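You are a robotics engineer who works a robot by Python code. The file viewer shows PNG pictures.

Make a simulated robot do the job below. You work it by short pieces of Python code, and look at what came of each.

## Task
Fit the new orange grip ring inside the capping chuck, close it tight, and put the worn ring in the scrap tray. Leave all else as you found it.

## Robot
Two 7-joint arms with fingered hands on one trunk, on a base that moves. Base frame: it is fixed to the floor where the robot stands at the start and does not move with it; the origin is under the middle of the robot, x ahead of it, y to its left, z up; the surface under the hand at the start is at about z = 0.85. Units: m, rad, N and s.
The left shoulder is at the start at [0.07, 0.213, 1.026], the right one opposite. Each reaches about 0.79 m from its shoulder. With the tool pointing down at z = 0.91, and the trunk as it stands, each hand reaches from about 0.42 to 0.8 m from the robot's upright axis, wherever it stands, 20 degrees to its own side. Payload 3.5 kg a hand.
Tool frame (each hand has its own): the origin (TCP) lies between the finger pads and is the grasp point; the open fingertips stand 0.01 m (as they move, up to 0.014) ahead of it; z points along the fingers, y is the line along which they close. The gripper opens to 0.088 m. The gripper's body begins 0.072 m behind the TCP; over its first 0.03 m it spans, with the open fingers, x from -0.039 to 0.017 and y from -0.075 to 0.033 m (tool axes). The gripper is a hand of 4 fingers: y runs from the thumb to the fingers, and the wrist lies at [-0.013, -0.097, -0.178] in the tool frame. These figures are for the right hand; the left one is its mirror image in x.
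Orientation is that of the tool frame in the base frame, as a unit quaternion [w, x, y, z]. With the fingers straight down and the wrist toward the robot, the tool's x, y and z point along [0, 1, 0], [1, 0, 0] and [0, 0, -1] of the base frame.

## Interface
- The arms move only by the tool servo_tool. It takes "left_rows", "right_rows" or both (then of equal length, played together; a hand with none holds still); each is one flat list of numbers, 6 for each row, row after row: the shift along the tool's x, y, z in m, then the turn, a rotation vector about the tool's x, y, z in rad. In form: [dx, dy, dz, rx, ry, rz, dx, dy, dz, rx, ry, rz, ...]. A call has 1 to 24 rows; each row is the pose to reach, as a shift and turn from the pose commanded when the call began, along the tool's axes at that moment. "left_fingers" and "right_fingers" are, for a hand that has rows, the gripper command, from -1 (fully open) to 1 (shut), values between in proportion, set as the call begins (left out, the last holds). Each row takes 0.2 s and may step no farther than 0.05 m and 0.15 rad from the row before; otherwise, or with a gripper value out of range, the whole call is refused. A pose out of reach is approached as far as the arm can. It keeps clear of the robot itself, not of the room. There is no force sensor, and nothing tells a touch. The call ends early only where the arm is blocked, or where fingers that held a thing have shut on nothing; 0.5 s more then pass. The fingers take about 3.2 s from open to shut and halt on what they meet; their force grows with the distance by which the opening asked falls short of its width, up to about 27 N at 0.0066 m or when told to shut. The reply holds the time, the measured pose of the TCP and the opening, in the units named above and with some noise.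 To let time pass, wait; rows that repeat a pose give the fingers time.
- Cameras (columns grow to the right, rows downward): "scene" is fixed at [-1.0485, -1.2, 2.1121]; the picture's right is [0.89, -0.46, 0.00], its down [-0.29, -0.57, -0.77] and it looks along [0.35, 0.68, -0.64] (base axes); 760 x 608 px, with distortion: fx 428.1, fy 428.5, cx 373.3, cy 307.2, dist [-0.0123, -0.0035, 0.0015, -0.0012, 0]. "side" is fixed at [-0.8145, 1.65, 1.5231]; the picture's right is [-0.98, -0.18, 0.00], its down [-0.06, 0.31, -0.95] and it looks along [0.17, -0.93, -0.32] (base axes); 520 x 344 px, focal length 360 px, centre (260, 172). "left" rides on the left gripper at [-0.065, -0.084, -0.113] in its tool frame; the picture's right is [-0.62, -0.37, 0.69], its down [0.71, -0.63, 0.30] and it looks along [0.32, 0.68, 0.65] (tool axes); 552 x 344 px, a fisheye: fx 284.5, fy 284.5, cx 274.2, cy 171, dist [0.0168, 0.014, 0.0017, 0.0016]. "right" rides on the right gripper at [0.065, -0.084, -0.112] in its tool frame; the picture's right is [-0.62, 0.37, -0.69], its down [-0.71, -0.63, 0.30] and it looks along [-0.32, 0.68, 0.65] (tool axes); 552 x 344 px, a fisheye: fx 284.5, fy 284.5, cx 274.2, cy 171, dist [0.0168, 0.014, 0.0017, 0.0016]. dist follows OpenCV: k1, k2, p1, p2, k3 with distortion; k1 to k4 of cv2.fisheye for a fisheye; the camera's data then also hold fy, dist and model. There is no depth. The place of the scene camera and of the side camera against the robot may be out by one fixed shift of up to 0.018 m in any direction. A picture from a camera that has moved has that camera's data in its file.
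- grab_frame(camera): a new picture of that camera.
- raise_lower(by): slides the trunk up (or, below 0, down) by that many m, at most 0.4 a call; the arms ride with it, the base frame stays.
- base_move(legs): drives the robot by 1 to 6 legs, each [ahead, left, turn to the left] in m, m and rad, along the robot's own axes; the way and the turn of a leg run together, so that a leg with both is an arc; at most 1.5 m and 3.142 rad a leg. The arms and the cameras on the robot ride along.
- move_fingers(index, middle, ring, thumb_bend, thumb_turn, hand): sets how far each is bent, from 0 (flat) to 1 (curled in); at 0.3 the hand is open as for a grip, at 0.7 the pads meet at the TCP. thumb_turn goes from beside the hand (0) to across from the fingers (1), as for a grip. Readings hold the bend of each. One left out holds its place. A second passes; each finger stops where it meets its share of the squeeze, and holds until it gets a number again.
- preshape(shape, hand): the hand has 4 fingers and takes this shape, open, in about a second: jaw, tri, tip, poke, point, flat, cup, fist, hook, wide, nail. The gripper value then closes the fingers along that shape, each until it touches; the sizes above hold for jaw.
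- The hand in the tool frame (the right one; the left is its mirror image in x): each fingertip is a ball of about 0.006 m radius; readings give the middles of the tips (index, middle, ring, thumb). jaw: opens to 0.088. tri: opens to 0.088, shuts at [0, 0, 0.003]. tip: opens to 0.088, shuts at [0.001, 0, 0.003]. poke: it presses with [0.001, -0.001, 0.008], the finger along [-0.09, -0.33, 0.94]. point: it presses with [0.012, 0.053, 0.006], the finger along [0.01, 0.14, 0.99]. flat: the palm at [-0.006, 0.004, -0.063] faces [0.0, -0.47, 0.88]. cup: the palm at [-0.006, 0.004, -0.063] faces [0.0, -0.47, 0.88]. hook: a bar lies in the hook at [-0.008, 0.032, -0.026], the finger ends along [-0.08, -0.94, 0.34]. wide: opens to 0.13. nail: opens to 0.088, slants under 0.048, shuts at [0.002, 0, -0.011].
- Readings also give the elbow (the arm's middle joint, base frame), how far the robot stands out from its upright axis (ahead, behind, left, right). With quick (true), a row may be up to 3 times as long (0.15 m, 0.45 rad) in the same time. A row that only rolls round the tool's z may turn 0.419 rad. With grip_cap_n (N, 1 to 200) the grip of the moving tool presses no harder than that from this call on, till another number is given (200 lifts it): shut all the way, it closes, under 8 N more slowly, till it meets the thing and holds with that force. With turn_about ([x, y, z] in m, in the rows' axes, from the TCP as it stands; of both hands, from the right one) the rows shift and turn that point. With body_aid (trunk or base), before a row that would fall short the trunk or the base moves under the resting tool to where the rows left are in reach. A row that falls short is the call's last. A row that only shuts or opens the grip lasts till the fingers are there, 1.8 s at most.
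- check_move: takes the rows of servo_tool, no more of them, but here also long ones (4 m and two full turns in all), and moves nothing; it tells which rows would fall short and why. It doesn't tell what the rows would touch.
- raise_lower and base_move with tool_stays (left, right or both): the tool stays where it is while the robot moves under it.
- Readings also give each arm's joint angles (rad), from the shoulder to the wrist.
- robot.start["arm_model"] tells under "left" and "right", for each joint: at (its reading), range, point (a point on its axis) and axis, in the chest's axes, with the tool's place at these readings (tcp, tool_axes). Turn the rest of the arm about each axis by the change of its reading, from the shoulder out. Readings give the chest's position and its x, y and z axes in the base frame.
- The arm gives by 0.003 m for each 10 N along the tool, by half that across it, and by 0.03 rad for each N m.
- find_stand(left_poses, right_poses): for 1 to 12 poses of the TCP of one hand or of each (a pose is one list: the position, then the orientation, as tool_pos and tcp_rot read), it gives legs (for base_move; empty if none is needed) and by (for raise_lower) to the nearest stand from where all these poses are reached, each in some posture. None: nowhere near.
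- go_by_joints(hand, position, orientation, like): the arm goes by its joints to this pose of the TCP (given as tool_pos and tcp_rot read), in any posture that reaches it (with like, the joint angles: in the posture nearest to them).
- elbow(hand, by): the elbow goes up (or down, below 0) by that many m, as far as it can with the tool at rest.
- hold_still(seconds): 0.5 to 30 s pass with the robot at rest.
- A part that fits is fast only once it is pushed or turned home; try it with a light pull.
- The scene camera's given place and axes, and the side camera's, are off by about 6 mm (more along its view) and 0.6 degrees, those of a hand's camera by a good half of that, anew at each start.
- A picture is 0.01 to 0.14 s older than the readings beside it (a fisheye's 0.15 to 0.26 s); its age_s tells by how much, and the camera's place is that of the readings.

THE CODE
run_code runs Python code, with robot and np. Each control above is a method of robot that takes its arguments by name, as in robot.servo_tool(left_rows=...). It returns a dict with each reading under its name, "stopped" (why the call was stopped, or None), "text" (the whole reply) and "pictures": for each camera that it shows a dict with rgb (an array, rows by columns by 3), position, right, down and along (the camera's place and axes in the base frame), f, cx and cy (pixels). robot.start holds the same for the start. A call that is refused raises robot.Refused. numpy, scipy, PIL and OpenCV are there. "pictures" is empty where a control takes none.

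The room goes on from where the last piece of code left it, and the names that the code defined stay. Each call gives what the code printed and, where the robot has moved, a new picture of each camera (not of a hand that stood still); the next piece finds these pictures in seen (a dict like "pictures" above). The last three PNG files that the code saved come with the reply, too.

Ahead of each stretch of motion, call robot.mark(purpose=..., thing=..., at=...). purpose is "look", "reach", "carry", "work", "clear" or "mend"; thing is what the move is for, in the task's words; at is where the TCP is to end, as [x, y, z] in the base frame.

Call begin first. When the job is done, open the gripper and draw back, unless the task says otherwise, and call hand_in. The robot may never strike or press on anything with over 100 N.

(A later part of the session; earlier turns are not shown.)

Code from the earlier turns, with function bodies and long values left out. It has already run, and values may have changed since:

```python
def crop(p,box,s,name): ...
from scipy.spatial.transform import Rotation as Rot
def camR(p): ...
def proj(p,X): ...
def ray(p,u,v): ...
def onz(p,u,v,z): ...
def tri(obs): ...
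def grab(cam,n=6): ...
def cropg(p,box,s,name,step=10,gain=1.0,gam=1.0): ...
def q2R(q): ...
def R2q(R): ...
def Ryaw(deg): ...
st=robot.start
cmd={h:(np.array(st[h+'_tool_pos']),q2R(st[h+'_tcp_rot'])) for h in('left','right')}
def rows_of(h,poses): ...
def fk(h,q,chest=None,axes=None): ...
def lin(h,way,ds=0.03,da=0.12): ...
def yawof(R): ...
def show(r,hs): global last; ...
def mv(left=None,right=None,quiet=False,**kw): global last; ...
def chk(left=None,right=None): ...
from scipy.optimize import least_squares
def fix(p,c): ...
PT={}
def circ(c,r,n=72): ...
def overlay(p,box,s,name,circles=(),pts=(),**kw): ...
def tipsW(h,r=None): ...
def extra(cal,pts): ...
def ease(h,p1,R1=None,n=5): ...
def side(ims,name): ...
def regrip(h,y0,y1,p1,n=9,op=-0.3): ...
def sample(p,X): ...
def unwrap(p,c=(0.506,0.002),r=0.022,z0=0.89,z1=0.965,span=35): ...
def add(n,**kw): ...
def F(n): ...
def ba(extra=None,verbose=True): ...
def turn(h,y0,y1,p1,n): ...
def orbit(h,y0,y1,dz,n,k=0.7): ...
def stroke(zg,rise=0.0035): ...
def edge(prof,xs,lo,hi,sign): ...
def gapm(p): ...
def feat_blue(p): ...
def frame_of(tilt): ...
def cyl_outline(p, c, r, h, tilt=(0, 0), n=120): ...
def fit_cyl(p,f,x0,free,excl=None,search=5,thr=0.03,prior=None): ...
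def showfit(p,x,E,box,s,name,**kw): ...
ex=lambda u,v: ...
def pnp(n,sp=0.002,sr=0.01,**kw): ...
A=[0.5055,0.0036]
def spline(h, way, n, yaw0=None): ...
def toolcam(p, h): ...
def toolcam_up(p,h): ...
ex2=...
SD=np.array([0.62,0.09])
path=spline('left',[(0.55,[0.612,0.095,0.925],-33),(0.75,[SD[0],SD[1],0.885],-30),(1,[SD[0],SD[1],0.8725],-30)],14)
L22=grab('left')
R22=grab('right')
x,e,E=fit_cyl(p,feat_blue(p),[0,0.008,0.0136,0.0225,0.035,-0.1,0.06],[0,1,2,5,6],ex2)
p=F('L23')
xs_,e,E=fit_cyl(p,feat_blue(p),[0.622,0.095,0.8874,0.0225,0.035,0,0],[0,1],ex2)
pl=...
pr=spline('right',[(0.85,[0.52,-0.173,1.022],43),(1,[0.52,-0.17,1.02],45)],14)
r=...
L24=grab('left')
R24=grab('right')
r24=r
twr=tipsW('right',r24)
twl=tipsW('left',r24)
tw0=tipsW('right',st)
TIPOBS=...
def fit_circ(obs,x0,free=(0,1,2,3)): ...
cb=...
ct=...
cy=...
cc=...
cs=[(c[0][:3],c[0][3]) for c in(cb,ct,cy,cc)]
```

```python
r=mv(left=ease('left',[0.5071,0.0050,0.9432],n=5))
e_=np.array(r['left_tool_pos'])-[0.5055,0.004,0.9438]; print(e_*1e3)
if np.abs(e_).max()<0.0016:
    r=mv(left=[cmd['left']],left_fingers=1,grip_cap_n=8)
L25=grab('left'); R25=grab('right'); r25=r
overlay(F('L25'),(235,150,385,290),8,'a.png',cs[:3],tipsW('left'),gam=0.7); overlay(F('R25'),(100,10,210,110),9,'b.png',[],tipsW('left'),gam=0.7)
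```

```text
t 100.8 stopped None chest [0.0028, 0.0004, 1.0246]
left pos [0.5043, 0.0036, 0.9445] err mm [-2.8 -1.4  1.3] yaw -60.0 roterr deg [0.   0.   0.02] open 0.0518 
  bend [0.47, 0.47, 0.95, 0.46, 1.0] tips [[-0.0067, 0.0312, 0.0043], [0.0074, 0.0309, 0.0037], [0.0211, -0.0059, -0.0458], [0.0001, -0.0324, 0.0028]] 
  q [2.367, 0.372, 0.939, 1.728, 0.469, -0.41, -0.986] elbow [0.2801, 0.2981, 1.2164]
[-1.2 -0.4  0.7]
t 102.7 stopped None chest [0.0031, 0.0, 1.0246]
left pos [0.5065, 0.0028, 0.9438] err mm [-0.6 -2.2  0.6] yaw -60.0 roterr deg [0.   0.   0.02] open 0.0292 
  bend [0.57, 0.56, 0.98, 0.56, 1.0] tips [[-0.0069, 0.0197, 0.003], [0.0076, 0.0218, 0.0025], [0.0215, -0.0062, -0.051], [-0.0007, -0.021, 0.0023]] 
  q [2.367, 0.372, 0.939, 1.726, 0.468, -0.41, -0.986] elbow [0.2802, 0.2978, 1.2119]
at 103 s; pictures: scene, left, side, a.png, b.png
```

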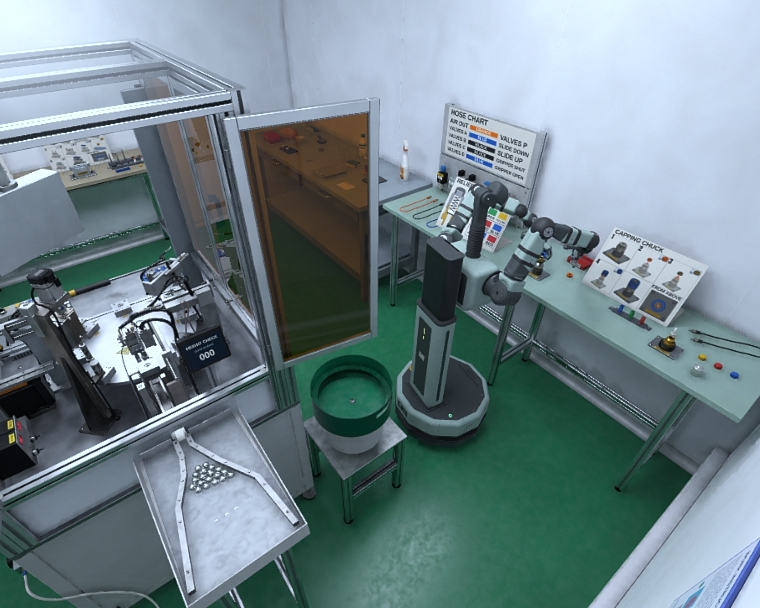

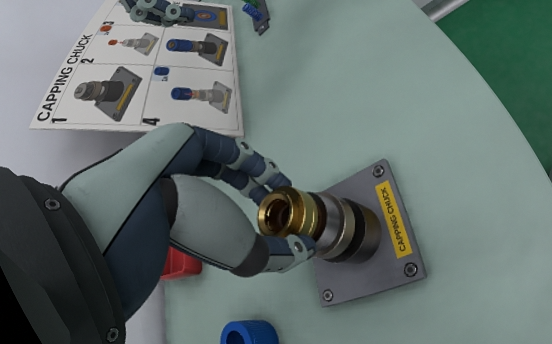

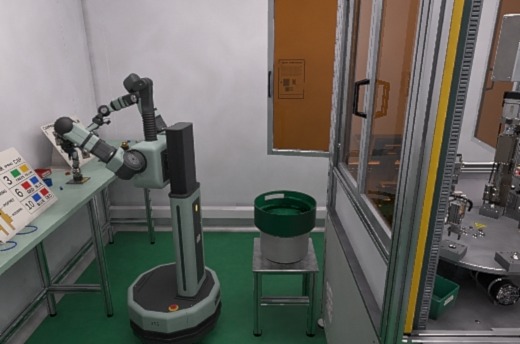

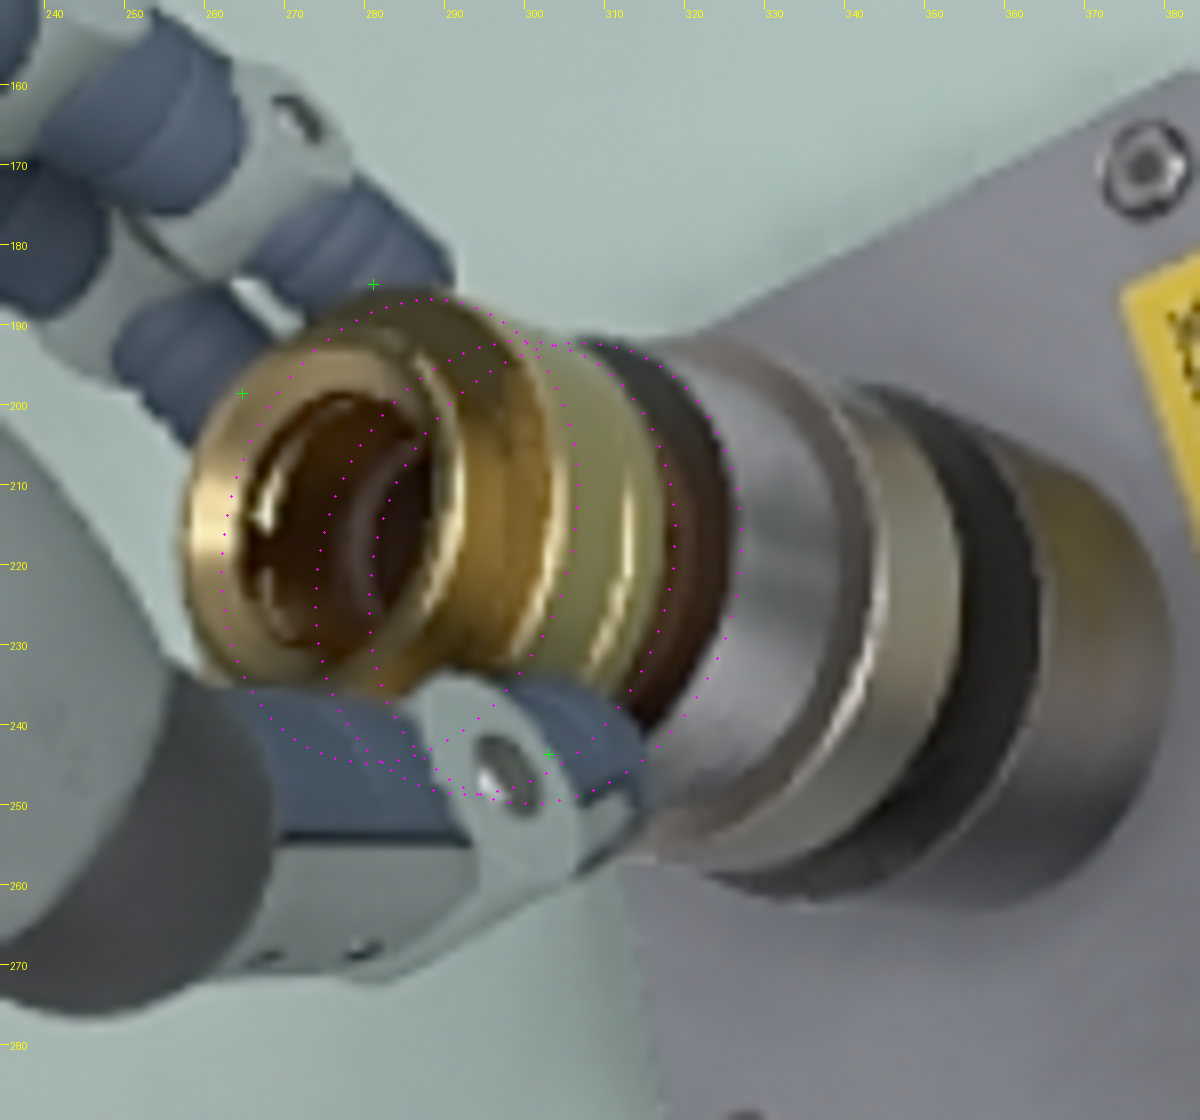

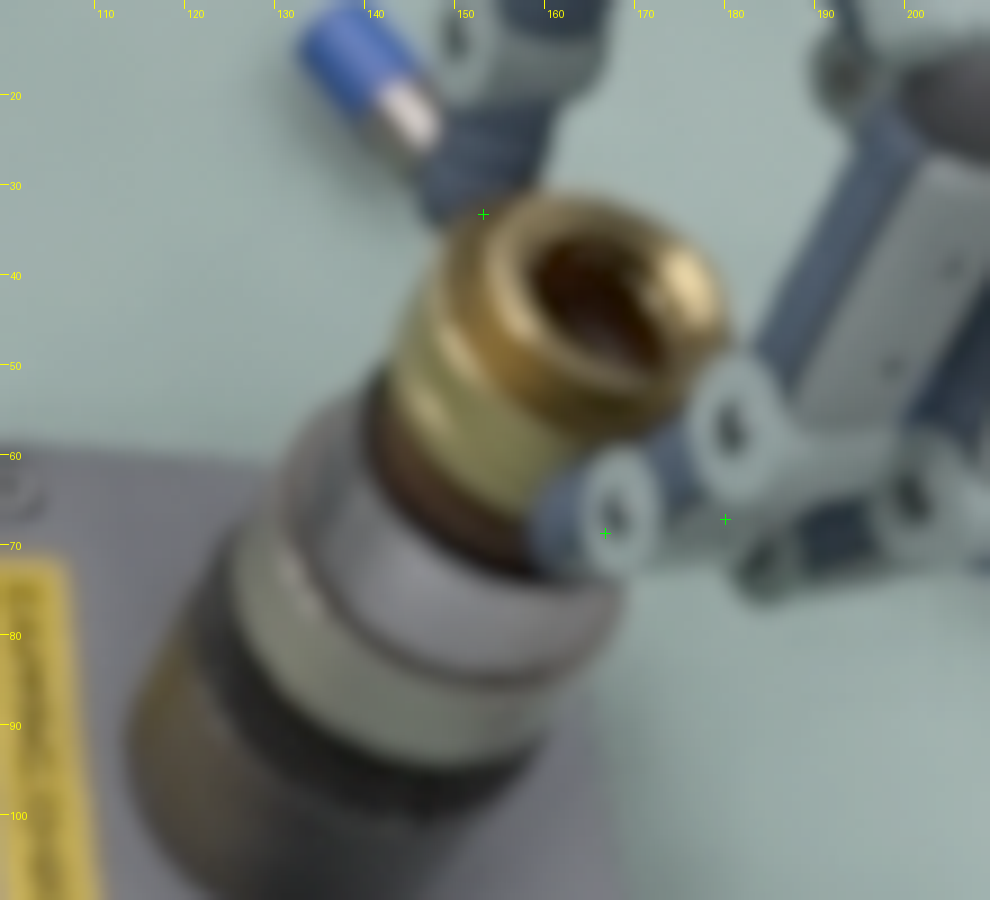

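```python
BR_CMD=cmd['left'][0].copy()
robot.mark(purpose='carry',thing='brass piece of the capping chuck',at=[0.52,0.155,1.0])
r=mv(left=ease('left',BR_CMD+[0,0,0.027],n=6))
L26=grab('left'); R26=grab('right'); r26=r
side([cropg(p,(235,160,385,280),5,None,gam=0.7) for p in (L25,L26)],'a.png'); cropg(R26,(100,0,210,110),9,'b.png',gam=0.7)
```

```text
t 104.7 stopped None chest [0.0029, 0.0004, 1.0243]
left pos [0.5054, 0.0046, 0.9711] err mm [-1.7 -0.4  0.9] yaw -60.0 roterr deg [0.   0.   0.02] open 0.028 
  bend [0.57, 0.57, 1.0, 0.57, 1.0] tips [[-0.0083, 0.0201, 0.0045], [0.0076, 0.0218, 0.0025], [0.0206, -0.0031, -0.0545], [0.0005, -0.0206, 0.0033]] 
  q [2.402, 0.374, 0.974, 1.686, 0.513, -0.478, -0.988] elbow [0.274, 0.2998, 1.2259]
at 105 s; pictures: scene, left, side, a.png, b.png
```

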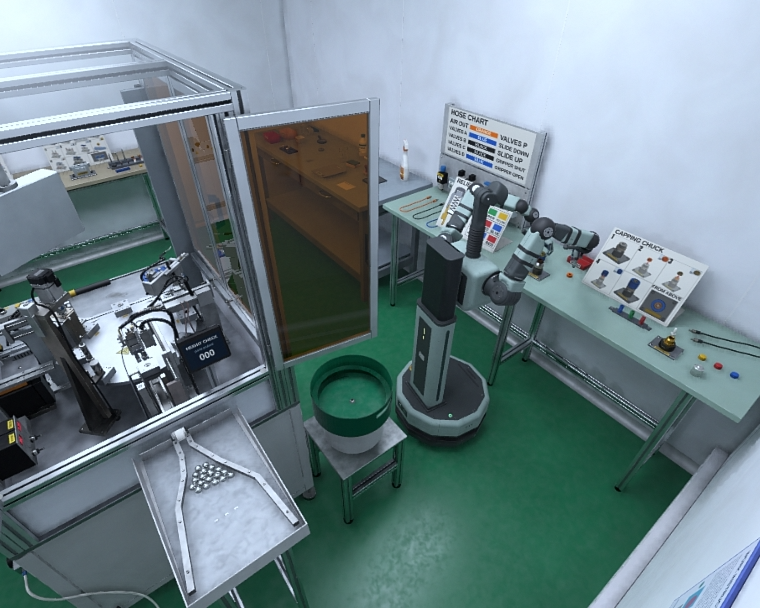

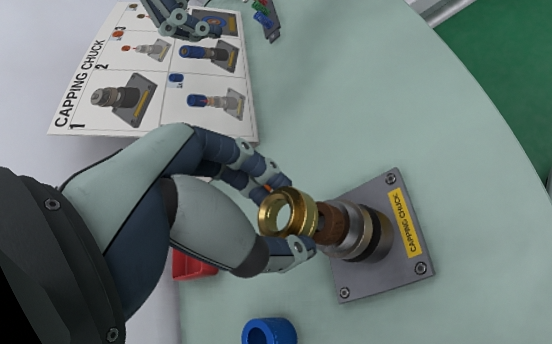

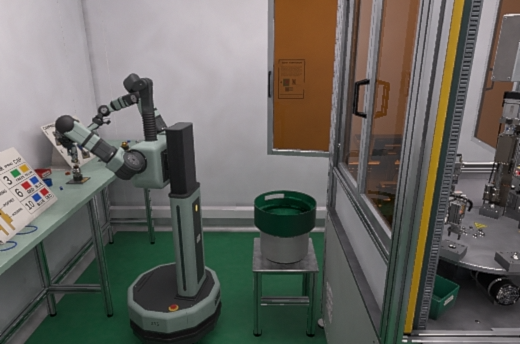

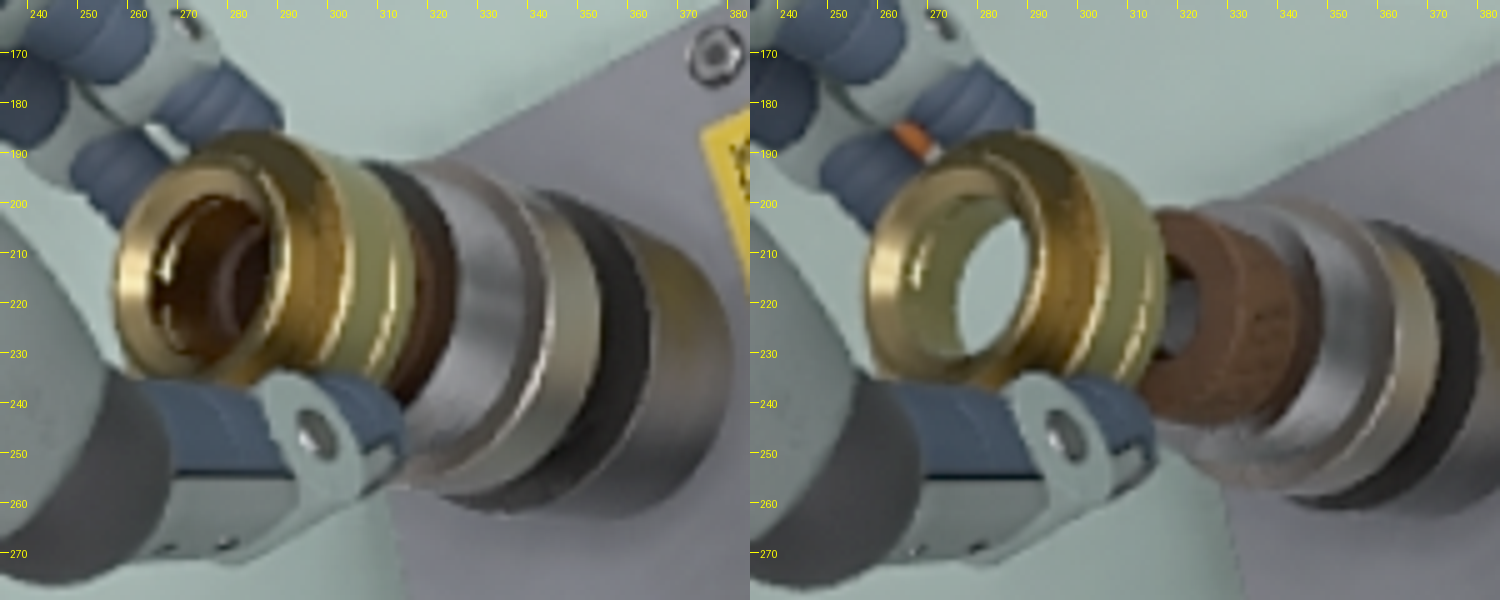

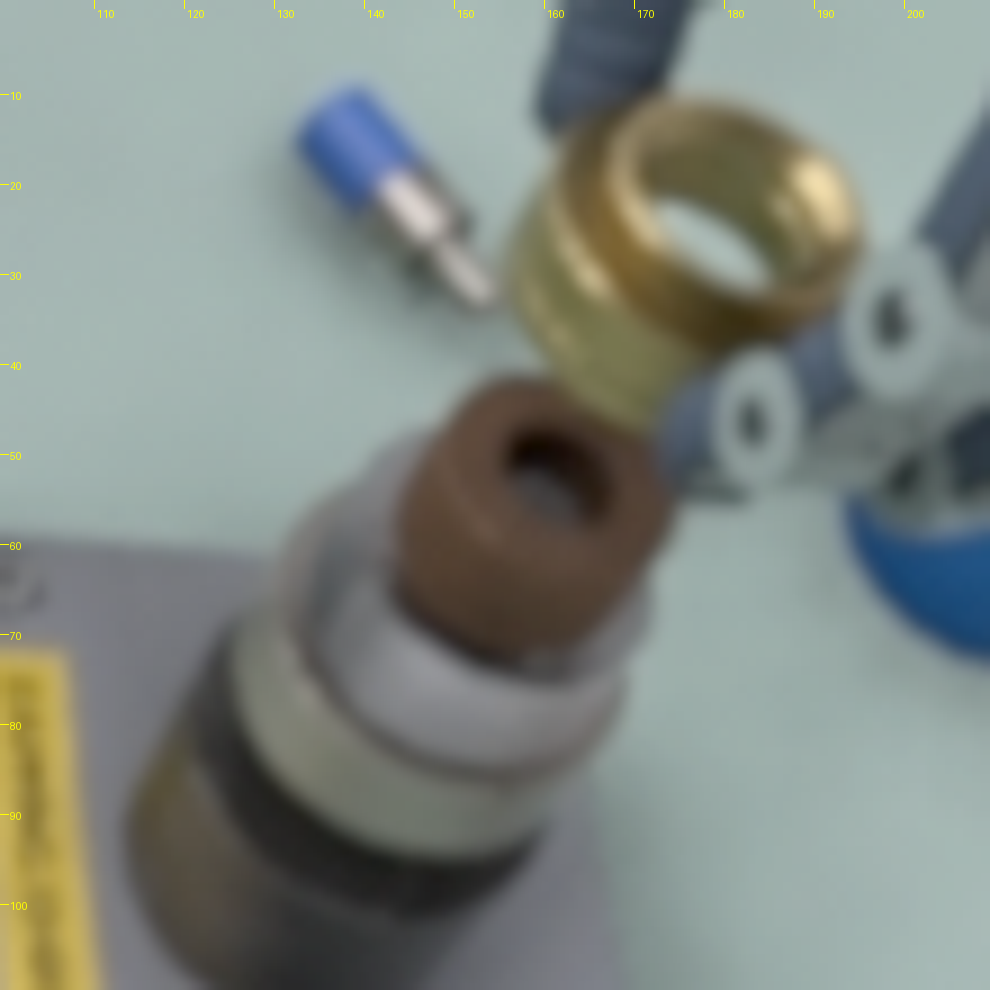

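```python
robot.mark(purpose='reach',thing='worn ring',at=[0.5057,0.003,0.9385])
pl=spline('left',[(0.7,[0.519,0.15,0.999],-60),(1,[0.52,0.155,1.0],-60)],11)
pr=spline('right',[(0.15,[0.52,-0.165,1.02],45),(0.8,[0.508,-0.004,0.974],45),(1,[0.5075,0.003,0.968],45)],11)
if chk(left=pl,right=pr): r=mv(left=pl,right=pr,grip_cap_n=6)
L27=grab('left'); R27=grab('right'); r27=r
cropg(L27,(265,20,425,165),8,'a.png',gam=0.7); cropg(R27,(105,155,305,315),6,'b.png',gam=0.7)
side([cropg(p,(235,160,385,280),5,None,gam=0.7) for p in (L26,L27)],'c.png')
```

```text
max step 0.0278 0.0
max step 0.0324 0.0
every row is in reach
t 108.1 stopped None chest [0.0036, 0.001, 1.0257]
left pos [0.5185, 0.1542, 1.0004] err mm [-1.5 -0.8  0.4] yaw -60.0 roterr deg [0.   0.   0.02] open 0.0284 
  bend [0.57, 0.57, 1.0, 0.56, 1.0] tips [[-0.0083, 0.0201, 0.0045], [0.0076, 0.0218, 0.0025], [0.0206, -0.0031, -0.0545], [0.0003, -0.0217, 0.0017]] 
  q [2.557, 0.646, 0.756, 1.653, 0.546, -0.721, -1.279] elbow [0.2233, 0.3772, 1.2218]
right pos [0.5069, 0.0024, 0.9691] err mm [-0.6 -0.6  1.1] yaw 44.8 roterr deg [-0.04 -0.11 -0.18] open 0.0457 
  bend [0.49, 0.5, 0.95, 0.5, 1.0] tips [[0.0072, 0.0292, 0.0034], [-0.0071, 0.0288, 0.0031], [-0.0208, -0.006, -0.046], [-0.001, -0.0299, 0.0021]] 
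  q [2.779, -0.195, 0.18, 1.765, -0.438, -0.347, -0.223] elbow [0.1995, -0.1524, 1.2849]
at 108 s; pictures: scene, right, left, side, a.png, b.png, c.png
```

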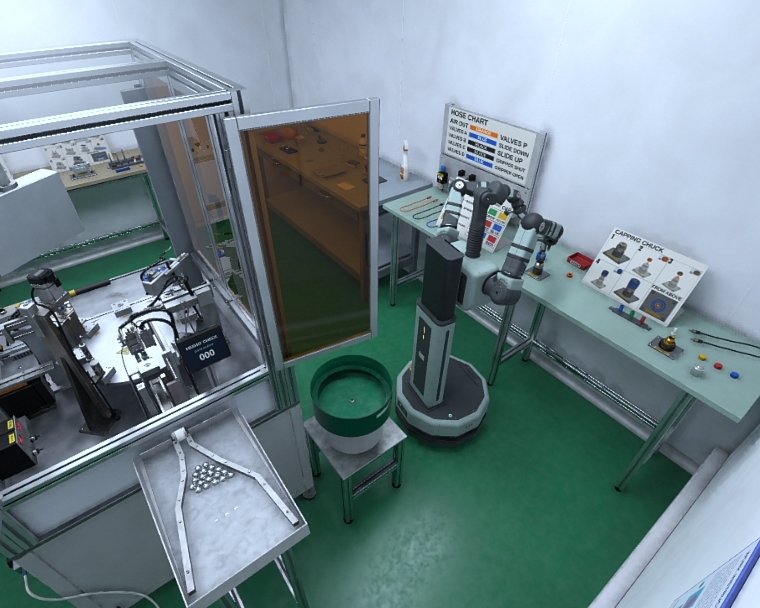

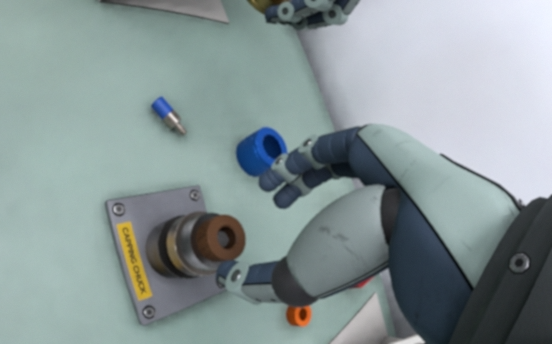

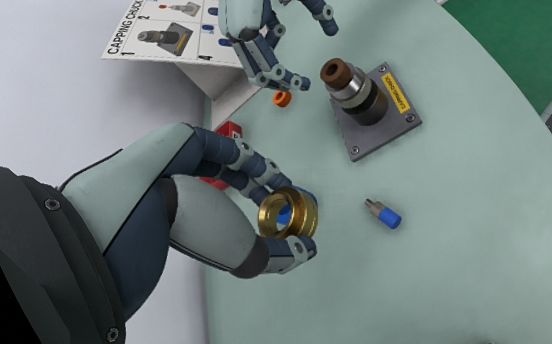

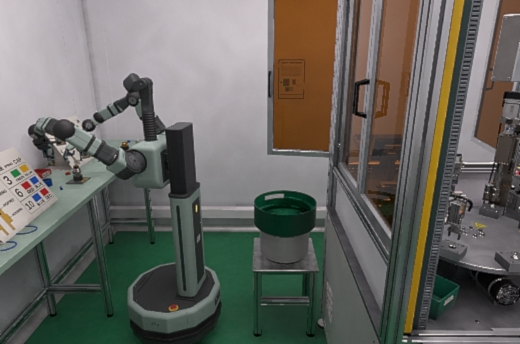

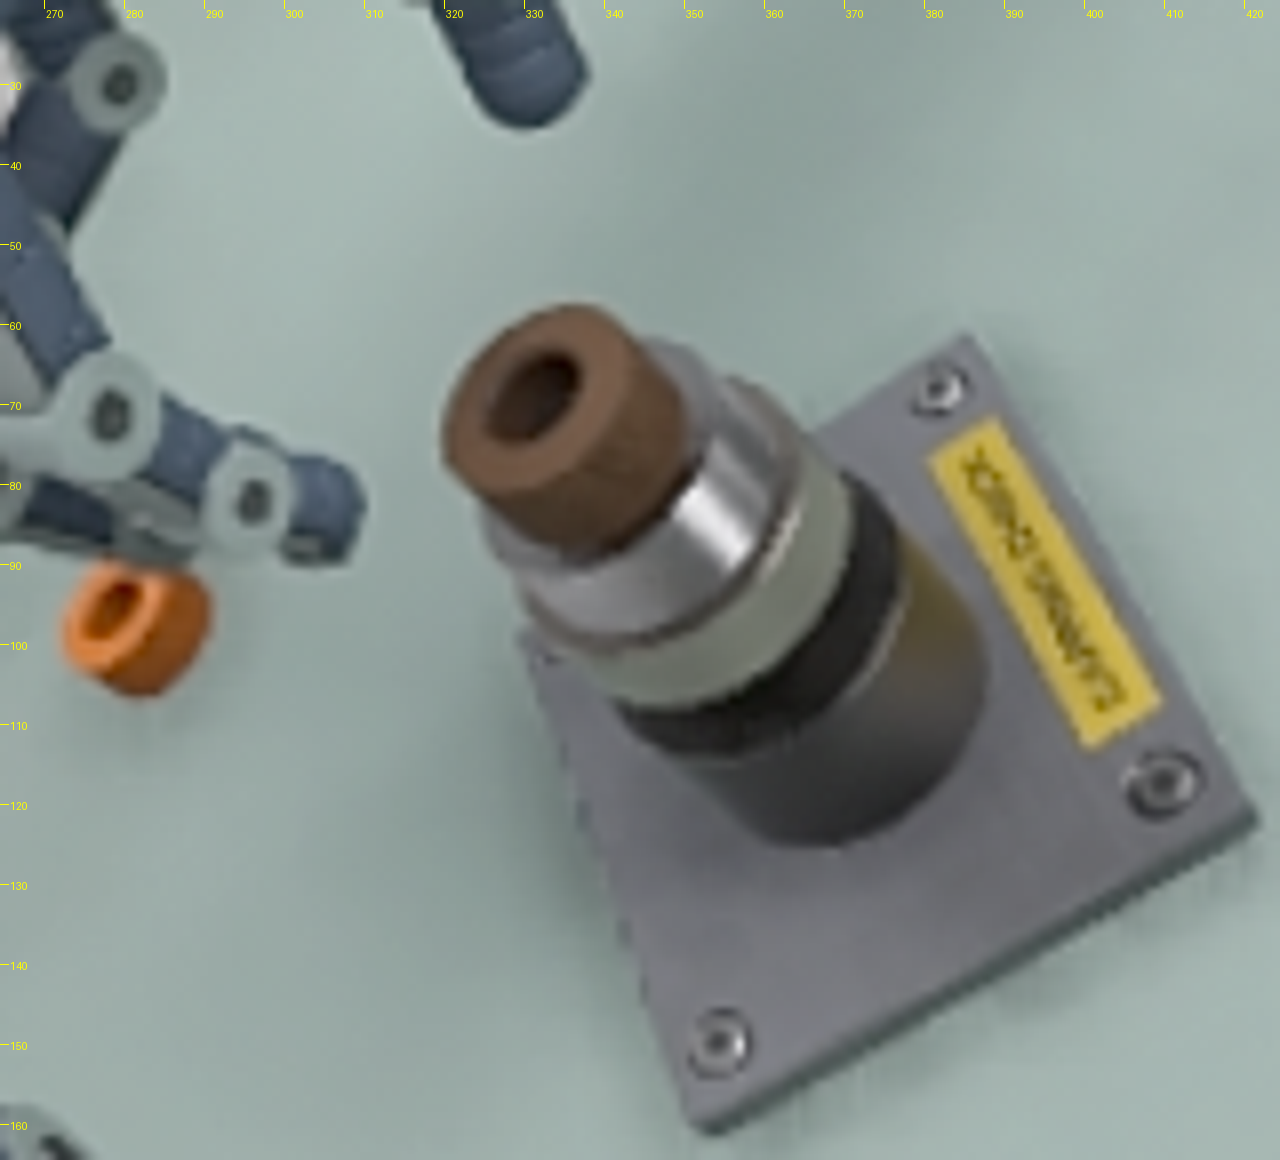

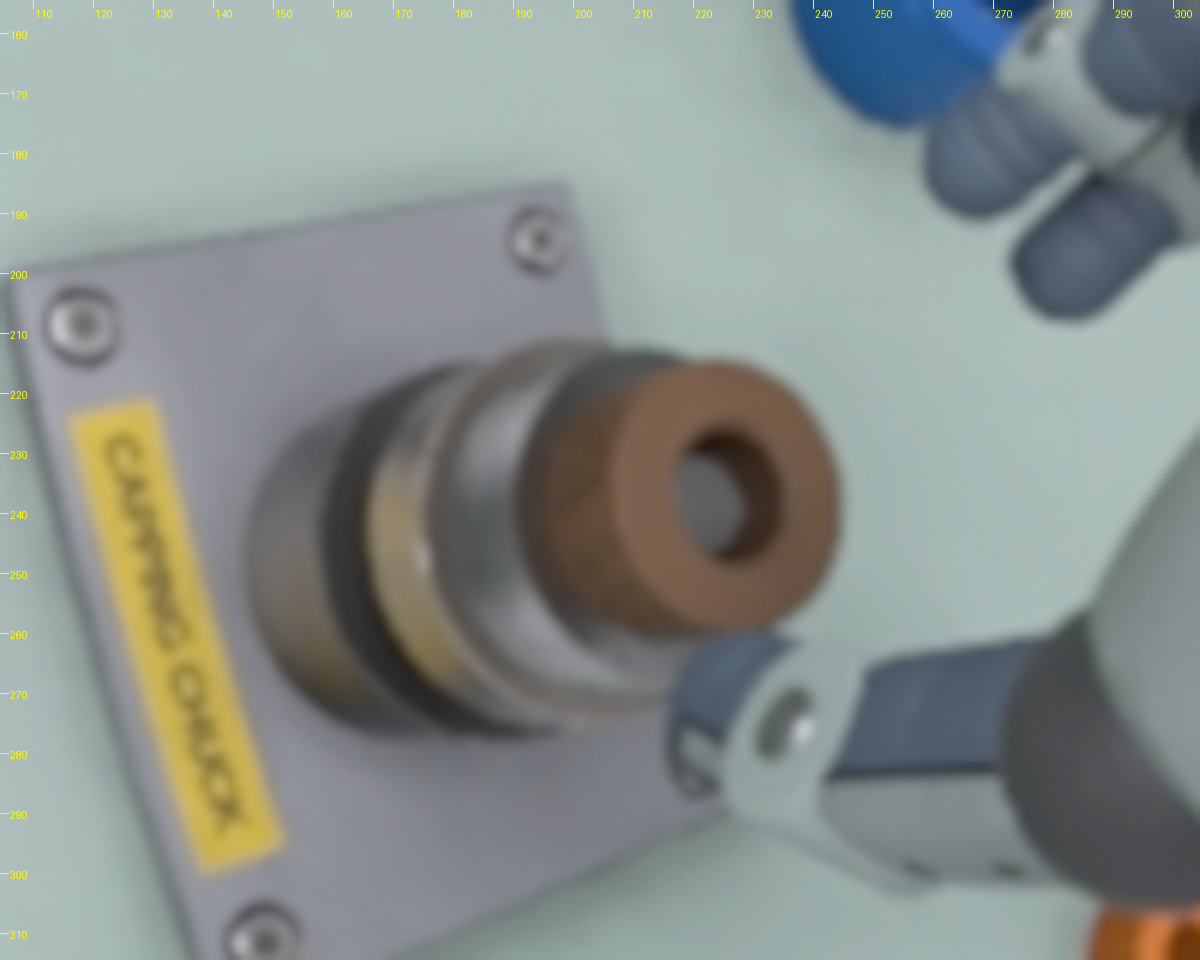

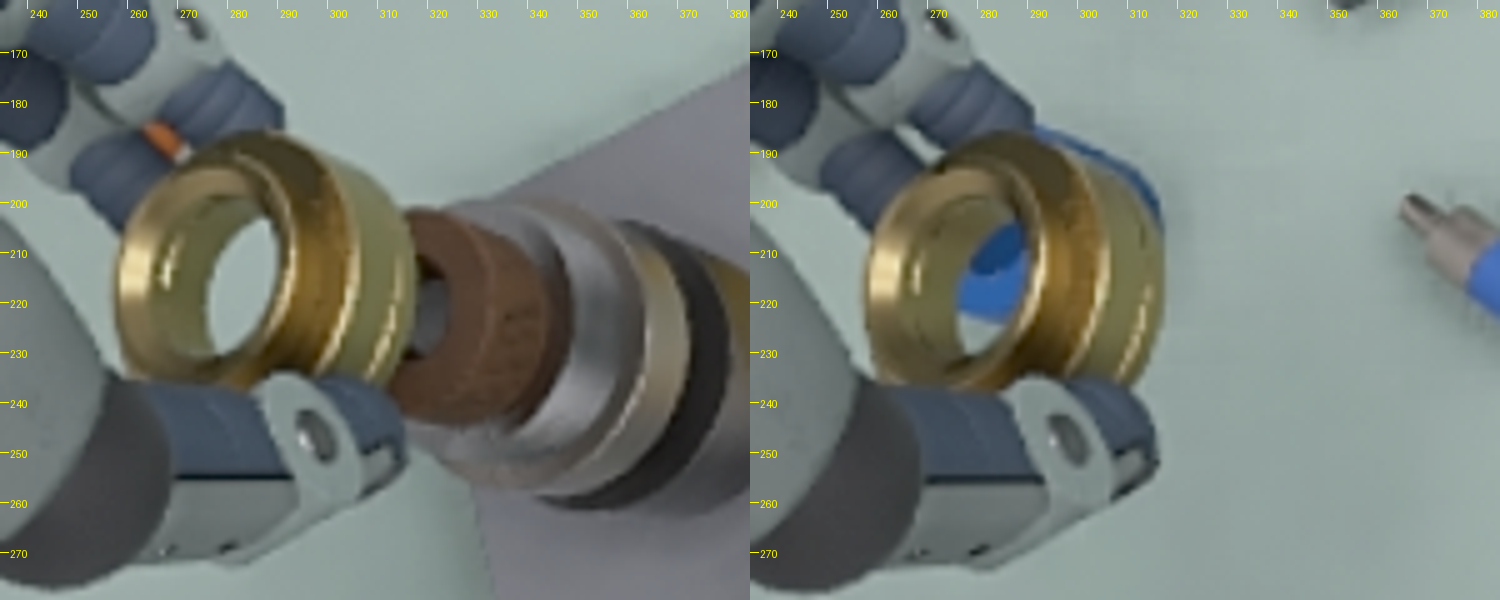

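```python
add('L27',s1=(354.3,149.6),s2=(409.9,117.2),s3=(381.9,68.0),c3=(385.3,60.8),c1=(351,160),c4=(329,98.5),ring=(278.5,95.7),worn=(331.2,69.0))
add('R27',s2=(118.4,208.5),s1=(194.6,194.5),s3=(148.7,311.5),c1=(199,184.2),c2=(106.2,200),worn=(225.6,237.0))
twr=tipsW('right',r27)
TIPOBS+=[('R27',twr[0],268,181.5),('R27',twr[1],282.7,198.5)]
ba(extra,False)
wt=fit_circ({'R27':[(206,236),(211,220),(224,214),(238,220),(244.6,238),(240,253),(212,254)],'L27':[(336,57.2),(342,64),(338,74),(327,80.2),(319.8,74),(324,63.5)]},A+[0.941,0.014]); print('worn top',wt)
wh=fit_circ({'R27':[(216.7,236),(225,226),(235,237),(227,248)],'L27':[(333.5,63.2),(337.2,66.5),(329,74.7),(325.2,71)]},A+[0.941,0.006]); print('worn hole',wh)
pin=fit_circ({'R27':[(220,229.3),(225,231),(228.3,237),(227.5,243),(224,246)]},[0.5057,0.003,0.935,0.0055],free=(2,3)); print('pin',pin)
cs=[(c[0][:3],c[0][3]) for c in(wt,wh,pin,cy)]+[(wt[0][:3]-[0,0,0.014],wt[0][3])]
overlay(F('L27'),(285,15,385,115),9,'a.png',cs,twr,gam=0.7); overlay(F('R27'),(160,165,305,295),7,'b.png',cs,twr,gam=0.7)
TR=(PT['tnl']+PT['tfr'])/2; print(TR)
for yw in (45,30,15):
    chk(right=[([0.507,0.003,0.938],Ryaw(45)),([0.507,0.003,0.965],Ryaw(45)),([0.65,-0.01,0.95],Ryaw((45+yw)/2)),([TR[0]-.005,TR[1],0.91],Ryaw(yw)),([TR[0]-.005,TR[1],0.868],Ryaw(yw)),([TR[0]-.005,TR[1],0.91],Ryaw(yw)),([0.64,-0.088,0.9],Ryaw(30)),([0.64,-0.088,0.862],Ryaw(30))])
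```

```text
L [-2.1  1.5 -5.2] [-0.09  0.84  0.13] [0.5 0.6 0.7]
R [ 3.5 -1.4  6.2] [-0.02 -0.52  0.36] [0.7 0.7 1. ]
S [ 1.3 -0.8  4.4] [ 0.03 -0.09  0.29] [10.3 10.5 11. ]
D [-2.4 -1.6  4.6] [-0.01 -0.02  0.11] [10.7 10.4 11.4]
L0 [ 0.4 -0.6 -0.4] [-0.06  0.    0.04]
L1 [ 0.7  0.7 -0.5] [ 0.16 -0.1   0.16]
L2 [ 0.2 -0.6  0.3] [-0.04 -0.04  0.09]
L21 [-0.8  0.5  0.3] [-0.03  0.16 -0.02]
L24 [-0.1  0.  -0.1] [-0.03  0.08 -0.02]
L27 [-0.5  0.6 -0.1] [-0.    0.07 -0.01]
L3 [ 0.1 -0.7 -0.5] [-0.07 -0.07 -0.13]
L5b [-0.6 -1.3  0.3] [-0.14  0.05 -0.02]
R0 [-0.9  0.1  1. ] [ 0.1   0.16 -0.05]
R24 [ 1.2  0.6 -0.3] [ 0.07 -0.17  0.01]
R27 [ 0.3  0.8 -0. ] [0.11 0.02 0.07]
top [0.5054 0.0034 0.9538] [0.5 0.6 0.9] 
s1 [0.5338 0.0485 0.8604] [0.5 0.4 0.9] 
s2 [0.4635 0.0366 0.8604] [0.5 0.4 0.9] 
s3 [ 0.4771 -0.0436  0.8603] [0.5 0.5 0.9] 
ring [ 0.6401 -0.0888  0.8643] [0.9 0.7 1.1] 
c3 [ 0.4704 -0.0538  0.8584] [0.5 0.5 0.9] 
c2 [0.4533 0.0436 0.8585] [0.5 0.5 0.9] 
c1 [0.5408 0.0584 0.8586] [0.5 0.4 0.9] 
c4 [ 0.5569 -0.0388  0.8586] [0.6 0.5 0.9] 
tnl [0.7331 0.017  0.8805] [2.8 1.4 2.5] 
tnr [ 0.7453 -0.0868  0.8807] [3.4 1.5 3.4] 
tfr [ 0.827  -0.0776  0.8796] [4.6 1.8 3.8] 
s4 [ 0.5474 -0.0316  0.8604] [0.6 0.5 0.9] 
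worn [0.5059 0.0021 0.9388] [0.6 0.5 0.9] 
plate middle [0.5054 0.0025 0.8604]
worn top (array([0.5054, 0.0022, 0.9399, 0.0138]), np.float64(0.71))
worn hole (array([0.506 , 0.0021, 0.939 , 0.0067]), np.float64(0.16))
pin (array([0.5057, 0.003 , 0.9338, 0.0054]), np.float64(0.86))
[ 0.7801 -0.0303  0.8801]
right hand would fall short: row 4, 5, 6, 7 (row 4: the arm is stretched; short by 0.074 m and 0.0 rad; another posture of the arm reaches the last pose; with body_aid the robot looks for a place from which the rows are in reach)
right hand would fall short: row 4, 5, 6 (row 4: the arm is stretched; short by 0.061 m and 0.052 rad; another posture of the arm reaches the last pose; with body_aid the robot looks for a place from which the rows are in reach)
right hand would fall short: row 4, 5, 6 (row 4: the arm is stretched; short by 0.052 m and 0.105 rad; another posture of the arm reaches the last pose; with body_aid the robot looks for a place from which the rows are in reach)
at 108 s; pictures: scene, side, a.png, b.png
```

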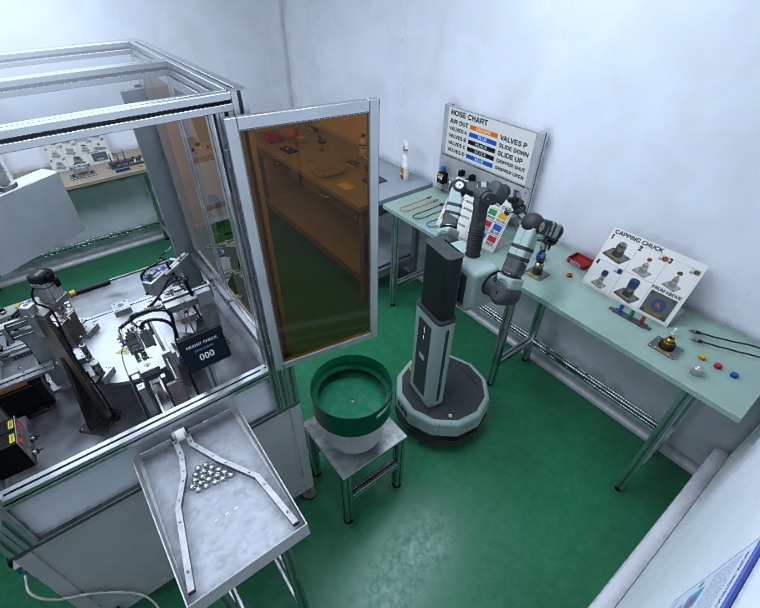

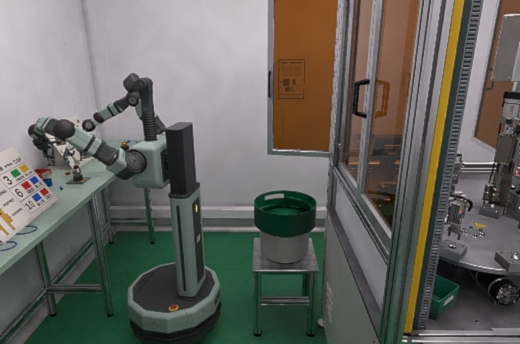

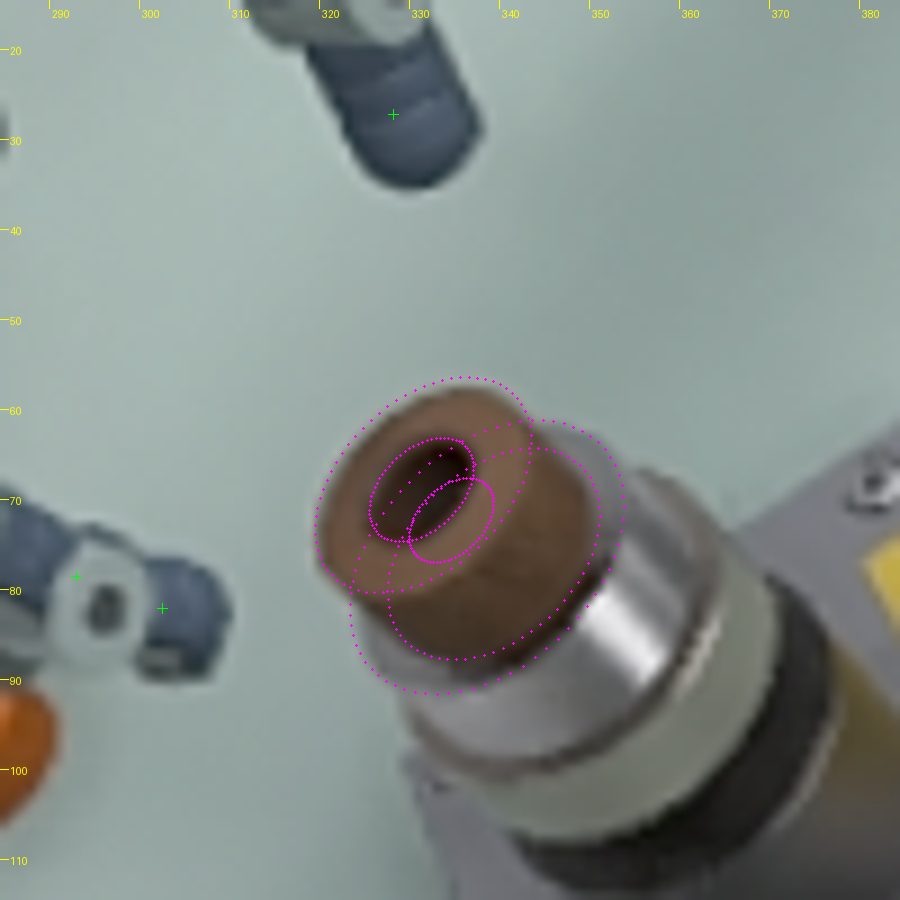

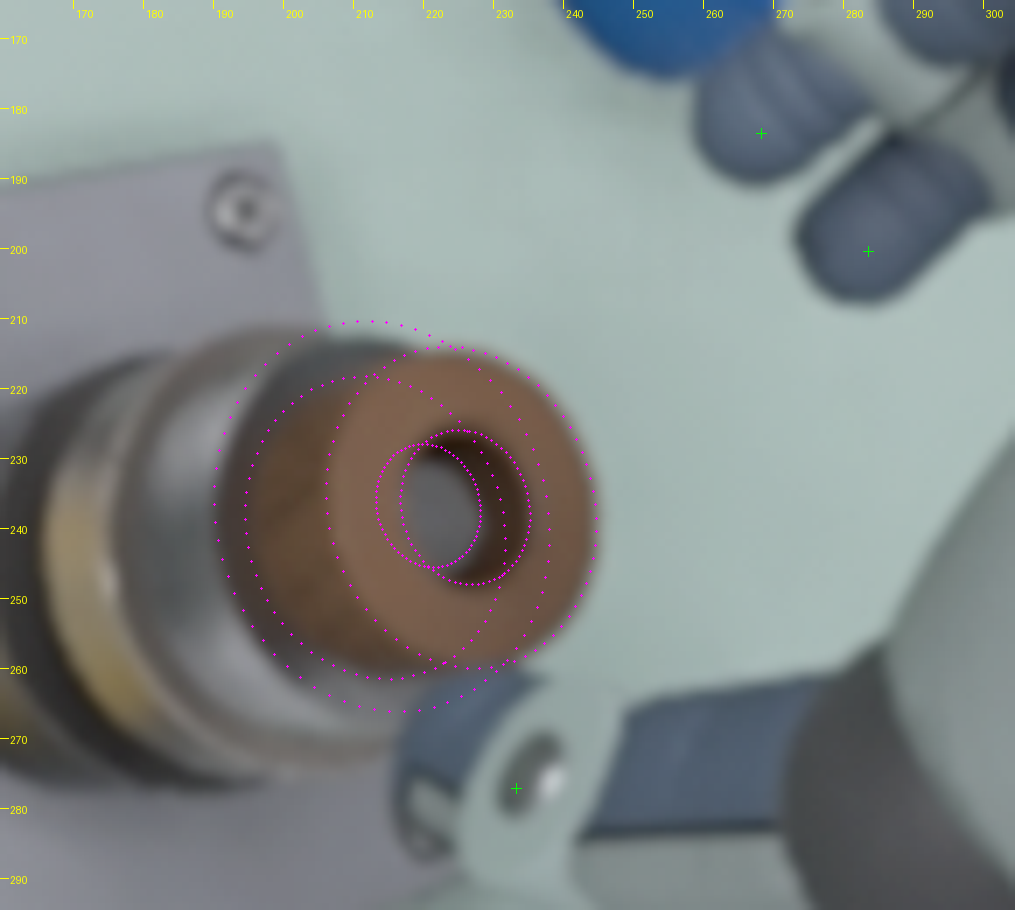

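```python
r=mv(right=ease('right',[0.5069,0.0024,0.9366],n=5))
e_=np.array(r['right_tool_pos'])-[0.5058,0.0022,0.9375]; print(e_*1e3)
if np.abs(e_).max()<0.002:
    r=mv(right=[cmd['right']],right_fingers=1,grip_cap_n=8)
L28=grab('left'); R28=grab('right'); r28=r
overlay(F('L28'),(285,15,385,115),9,'a.png',[],tipsW('right'),gam=0.7); overlay(F('R28'),(170,160,315,290),7,'b.png',cs,tipsW('right'),gam=0.7)
def Rt(yaw,tilt): return Ryaw(yaw)@Rot.from_euler('x',-tilt,degrees=True).as_matrix()
print(Rt(0,30)[:,2])
for yw,tl,X in [(20,30,[0.795,-0.04]),(20,35,[0.795,-0.04]),(20,40,[0.795,-0.04]),(30,35,[0.79,-0.035]),(25,30,[0.788,-0.04]),(25,35,[0.788,-0.04])]:
    print(yw,tl,X,end=' ')
    chk(right=[([0.507,0.003,0.965],Ryaw(45)),([0.65,-0.01,0.95],Rt((45+yw)/2,tl*.6)),(X+[0.92],Rt(yw,tl)),(X+[0.88],Rt(yw,tl)),(X+[0.92],Rt(yw,tl)),([0.7,-0.06,0.92],Rt(yw,tl/2)),([0.64,-0.088,0.9],Ryaw(30)),([0.64,-0.088,0.862],Ryaw(30))])
```

```text
t 109.6 stopped None chest [0.0036, 0.001, 1.0252]
right pos [0.5049, 0.0023, 0.9373] err mm [-2.  -0.1  0.7] yaw 44.8 roterr deg [-0.04 -0.11 -0.18] open 0.0457 
  bend [0.49, 0.5, 0.95, 0.5, 1.0] tips [[0.0072, 0.0292, 0.0034], [-0.0071, 0.0288, 0.0031], [-0.0208, -0.006, -0.046], [-0.001, -0.0299, 0.0021]] 
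  q [2.723, -0.175, 0.222, 1.812, -0.363, -0.267, -0.281] elbow [0.2139, -0.1556, 1.2779]
[-0.9  0.1 -0.2]
t 111.5 stopped None chest [0.0036, 0.001, 1.0252]
right pos [0.5049, 0.0024, 0.9374] err mm [-2.   0.   0.8] yaw 44.8 roterr deg [-0.04 -0.11 -0.18] open 0.0234 
  bend [0.61, 0.6, 0.97, 0.59, 1.0] tips [[0.007, 0.0158, 0.0028], [-0.0075, 0.0169, 0.0034], [-0.0208, -0.0059, -0.0492], [0.0005, -0.0182, 0.0019]] 
  q [2.723, -0.175, 0.222, 1.812, -0.363, -0.267, -0.281] elbow [0.2121, -0.1547, 1.2781]
[ 0.5    0.    -0.866]
20 30 [0.795, -0.04] every row is in reach
20 35 [0.795, -0.04] every row is in reach
20 40 [0.795, -0.04] every row is in reach
30 35 [0.79, -0.035] every row is in reach
25 30 [0.788, -0.04] every row is in reach
25 35 [0.788, -0.04] every row is in reach
at 112 s; pictures: scene, right, side, a.png, b.png
```

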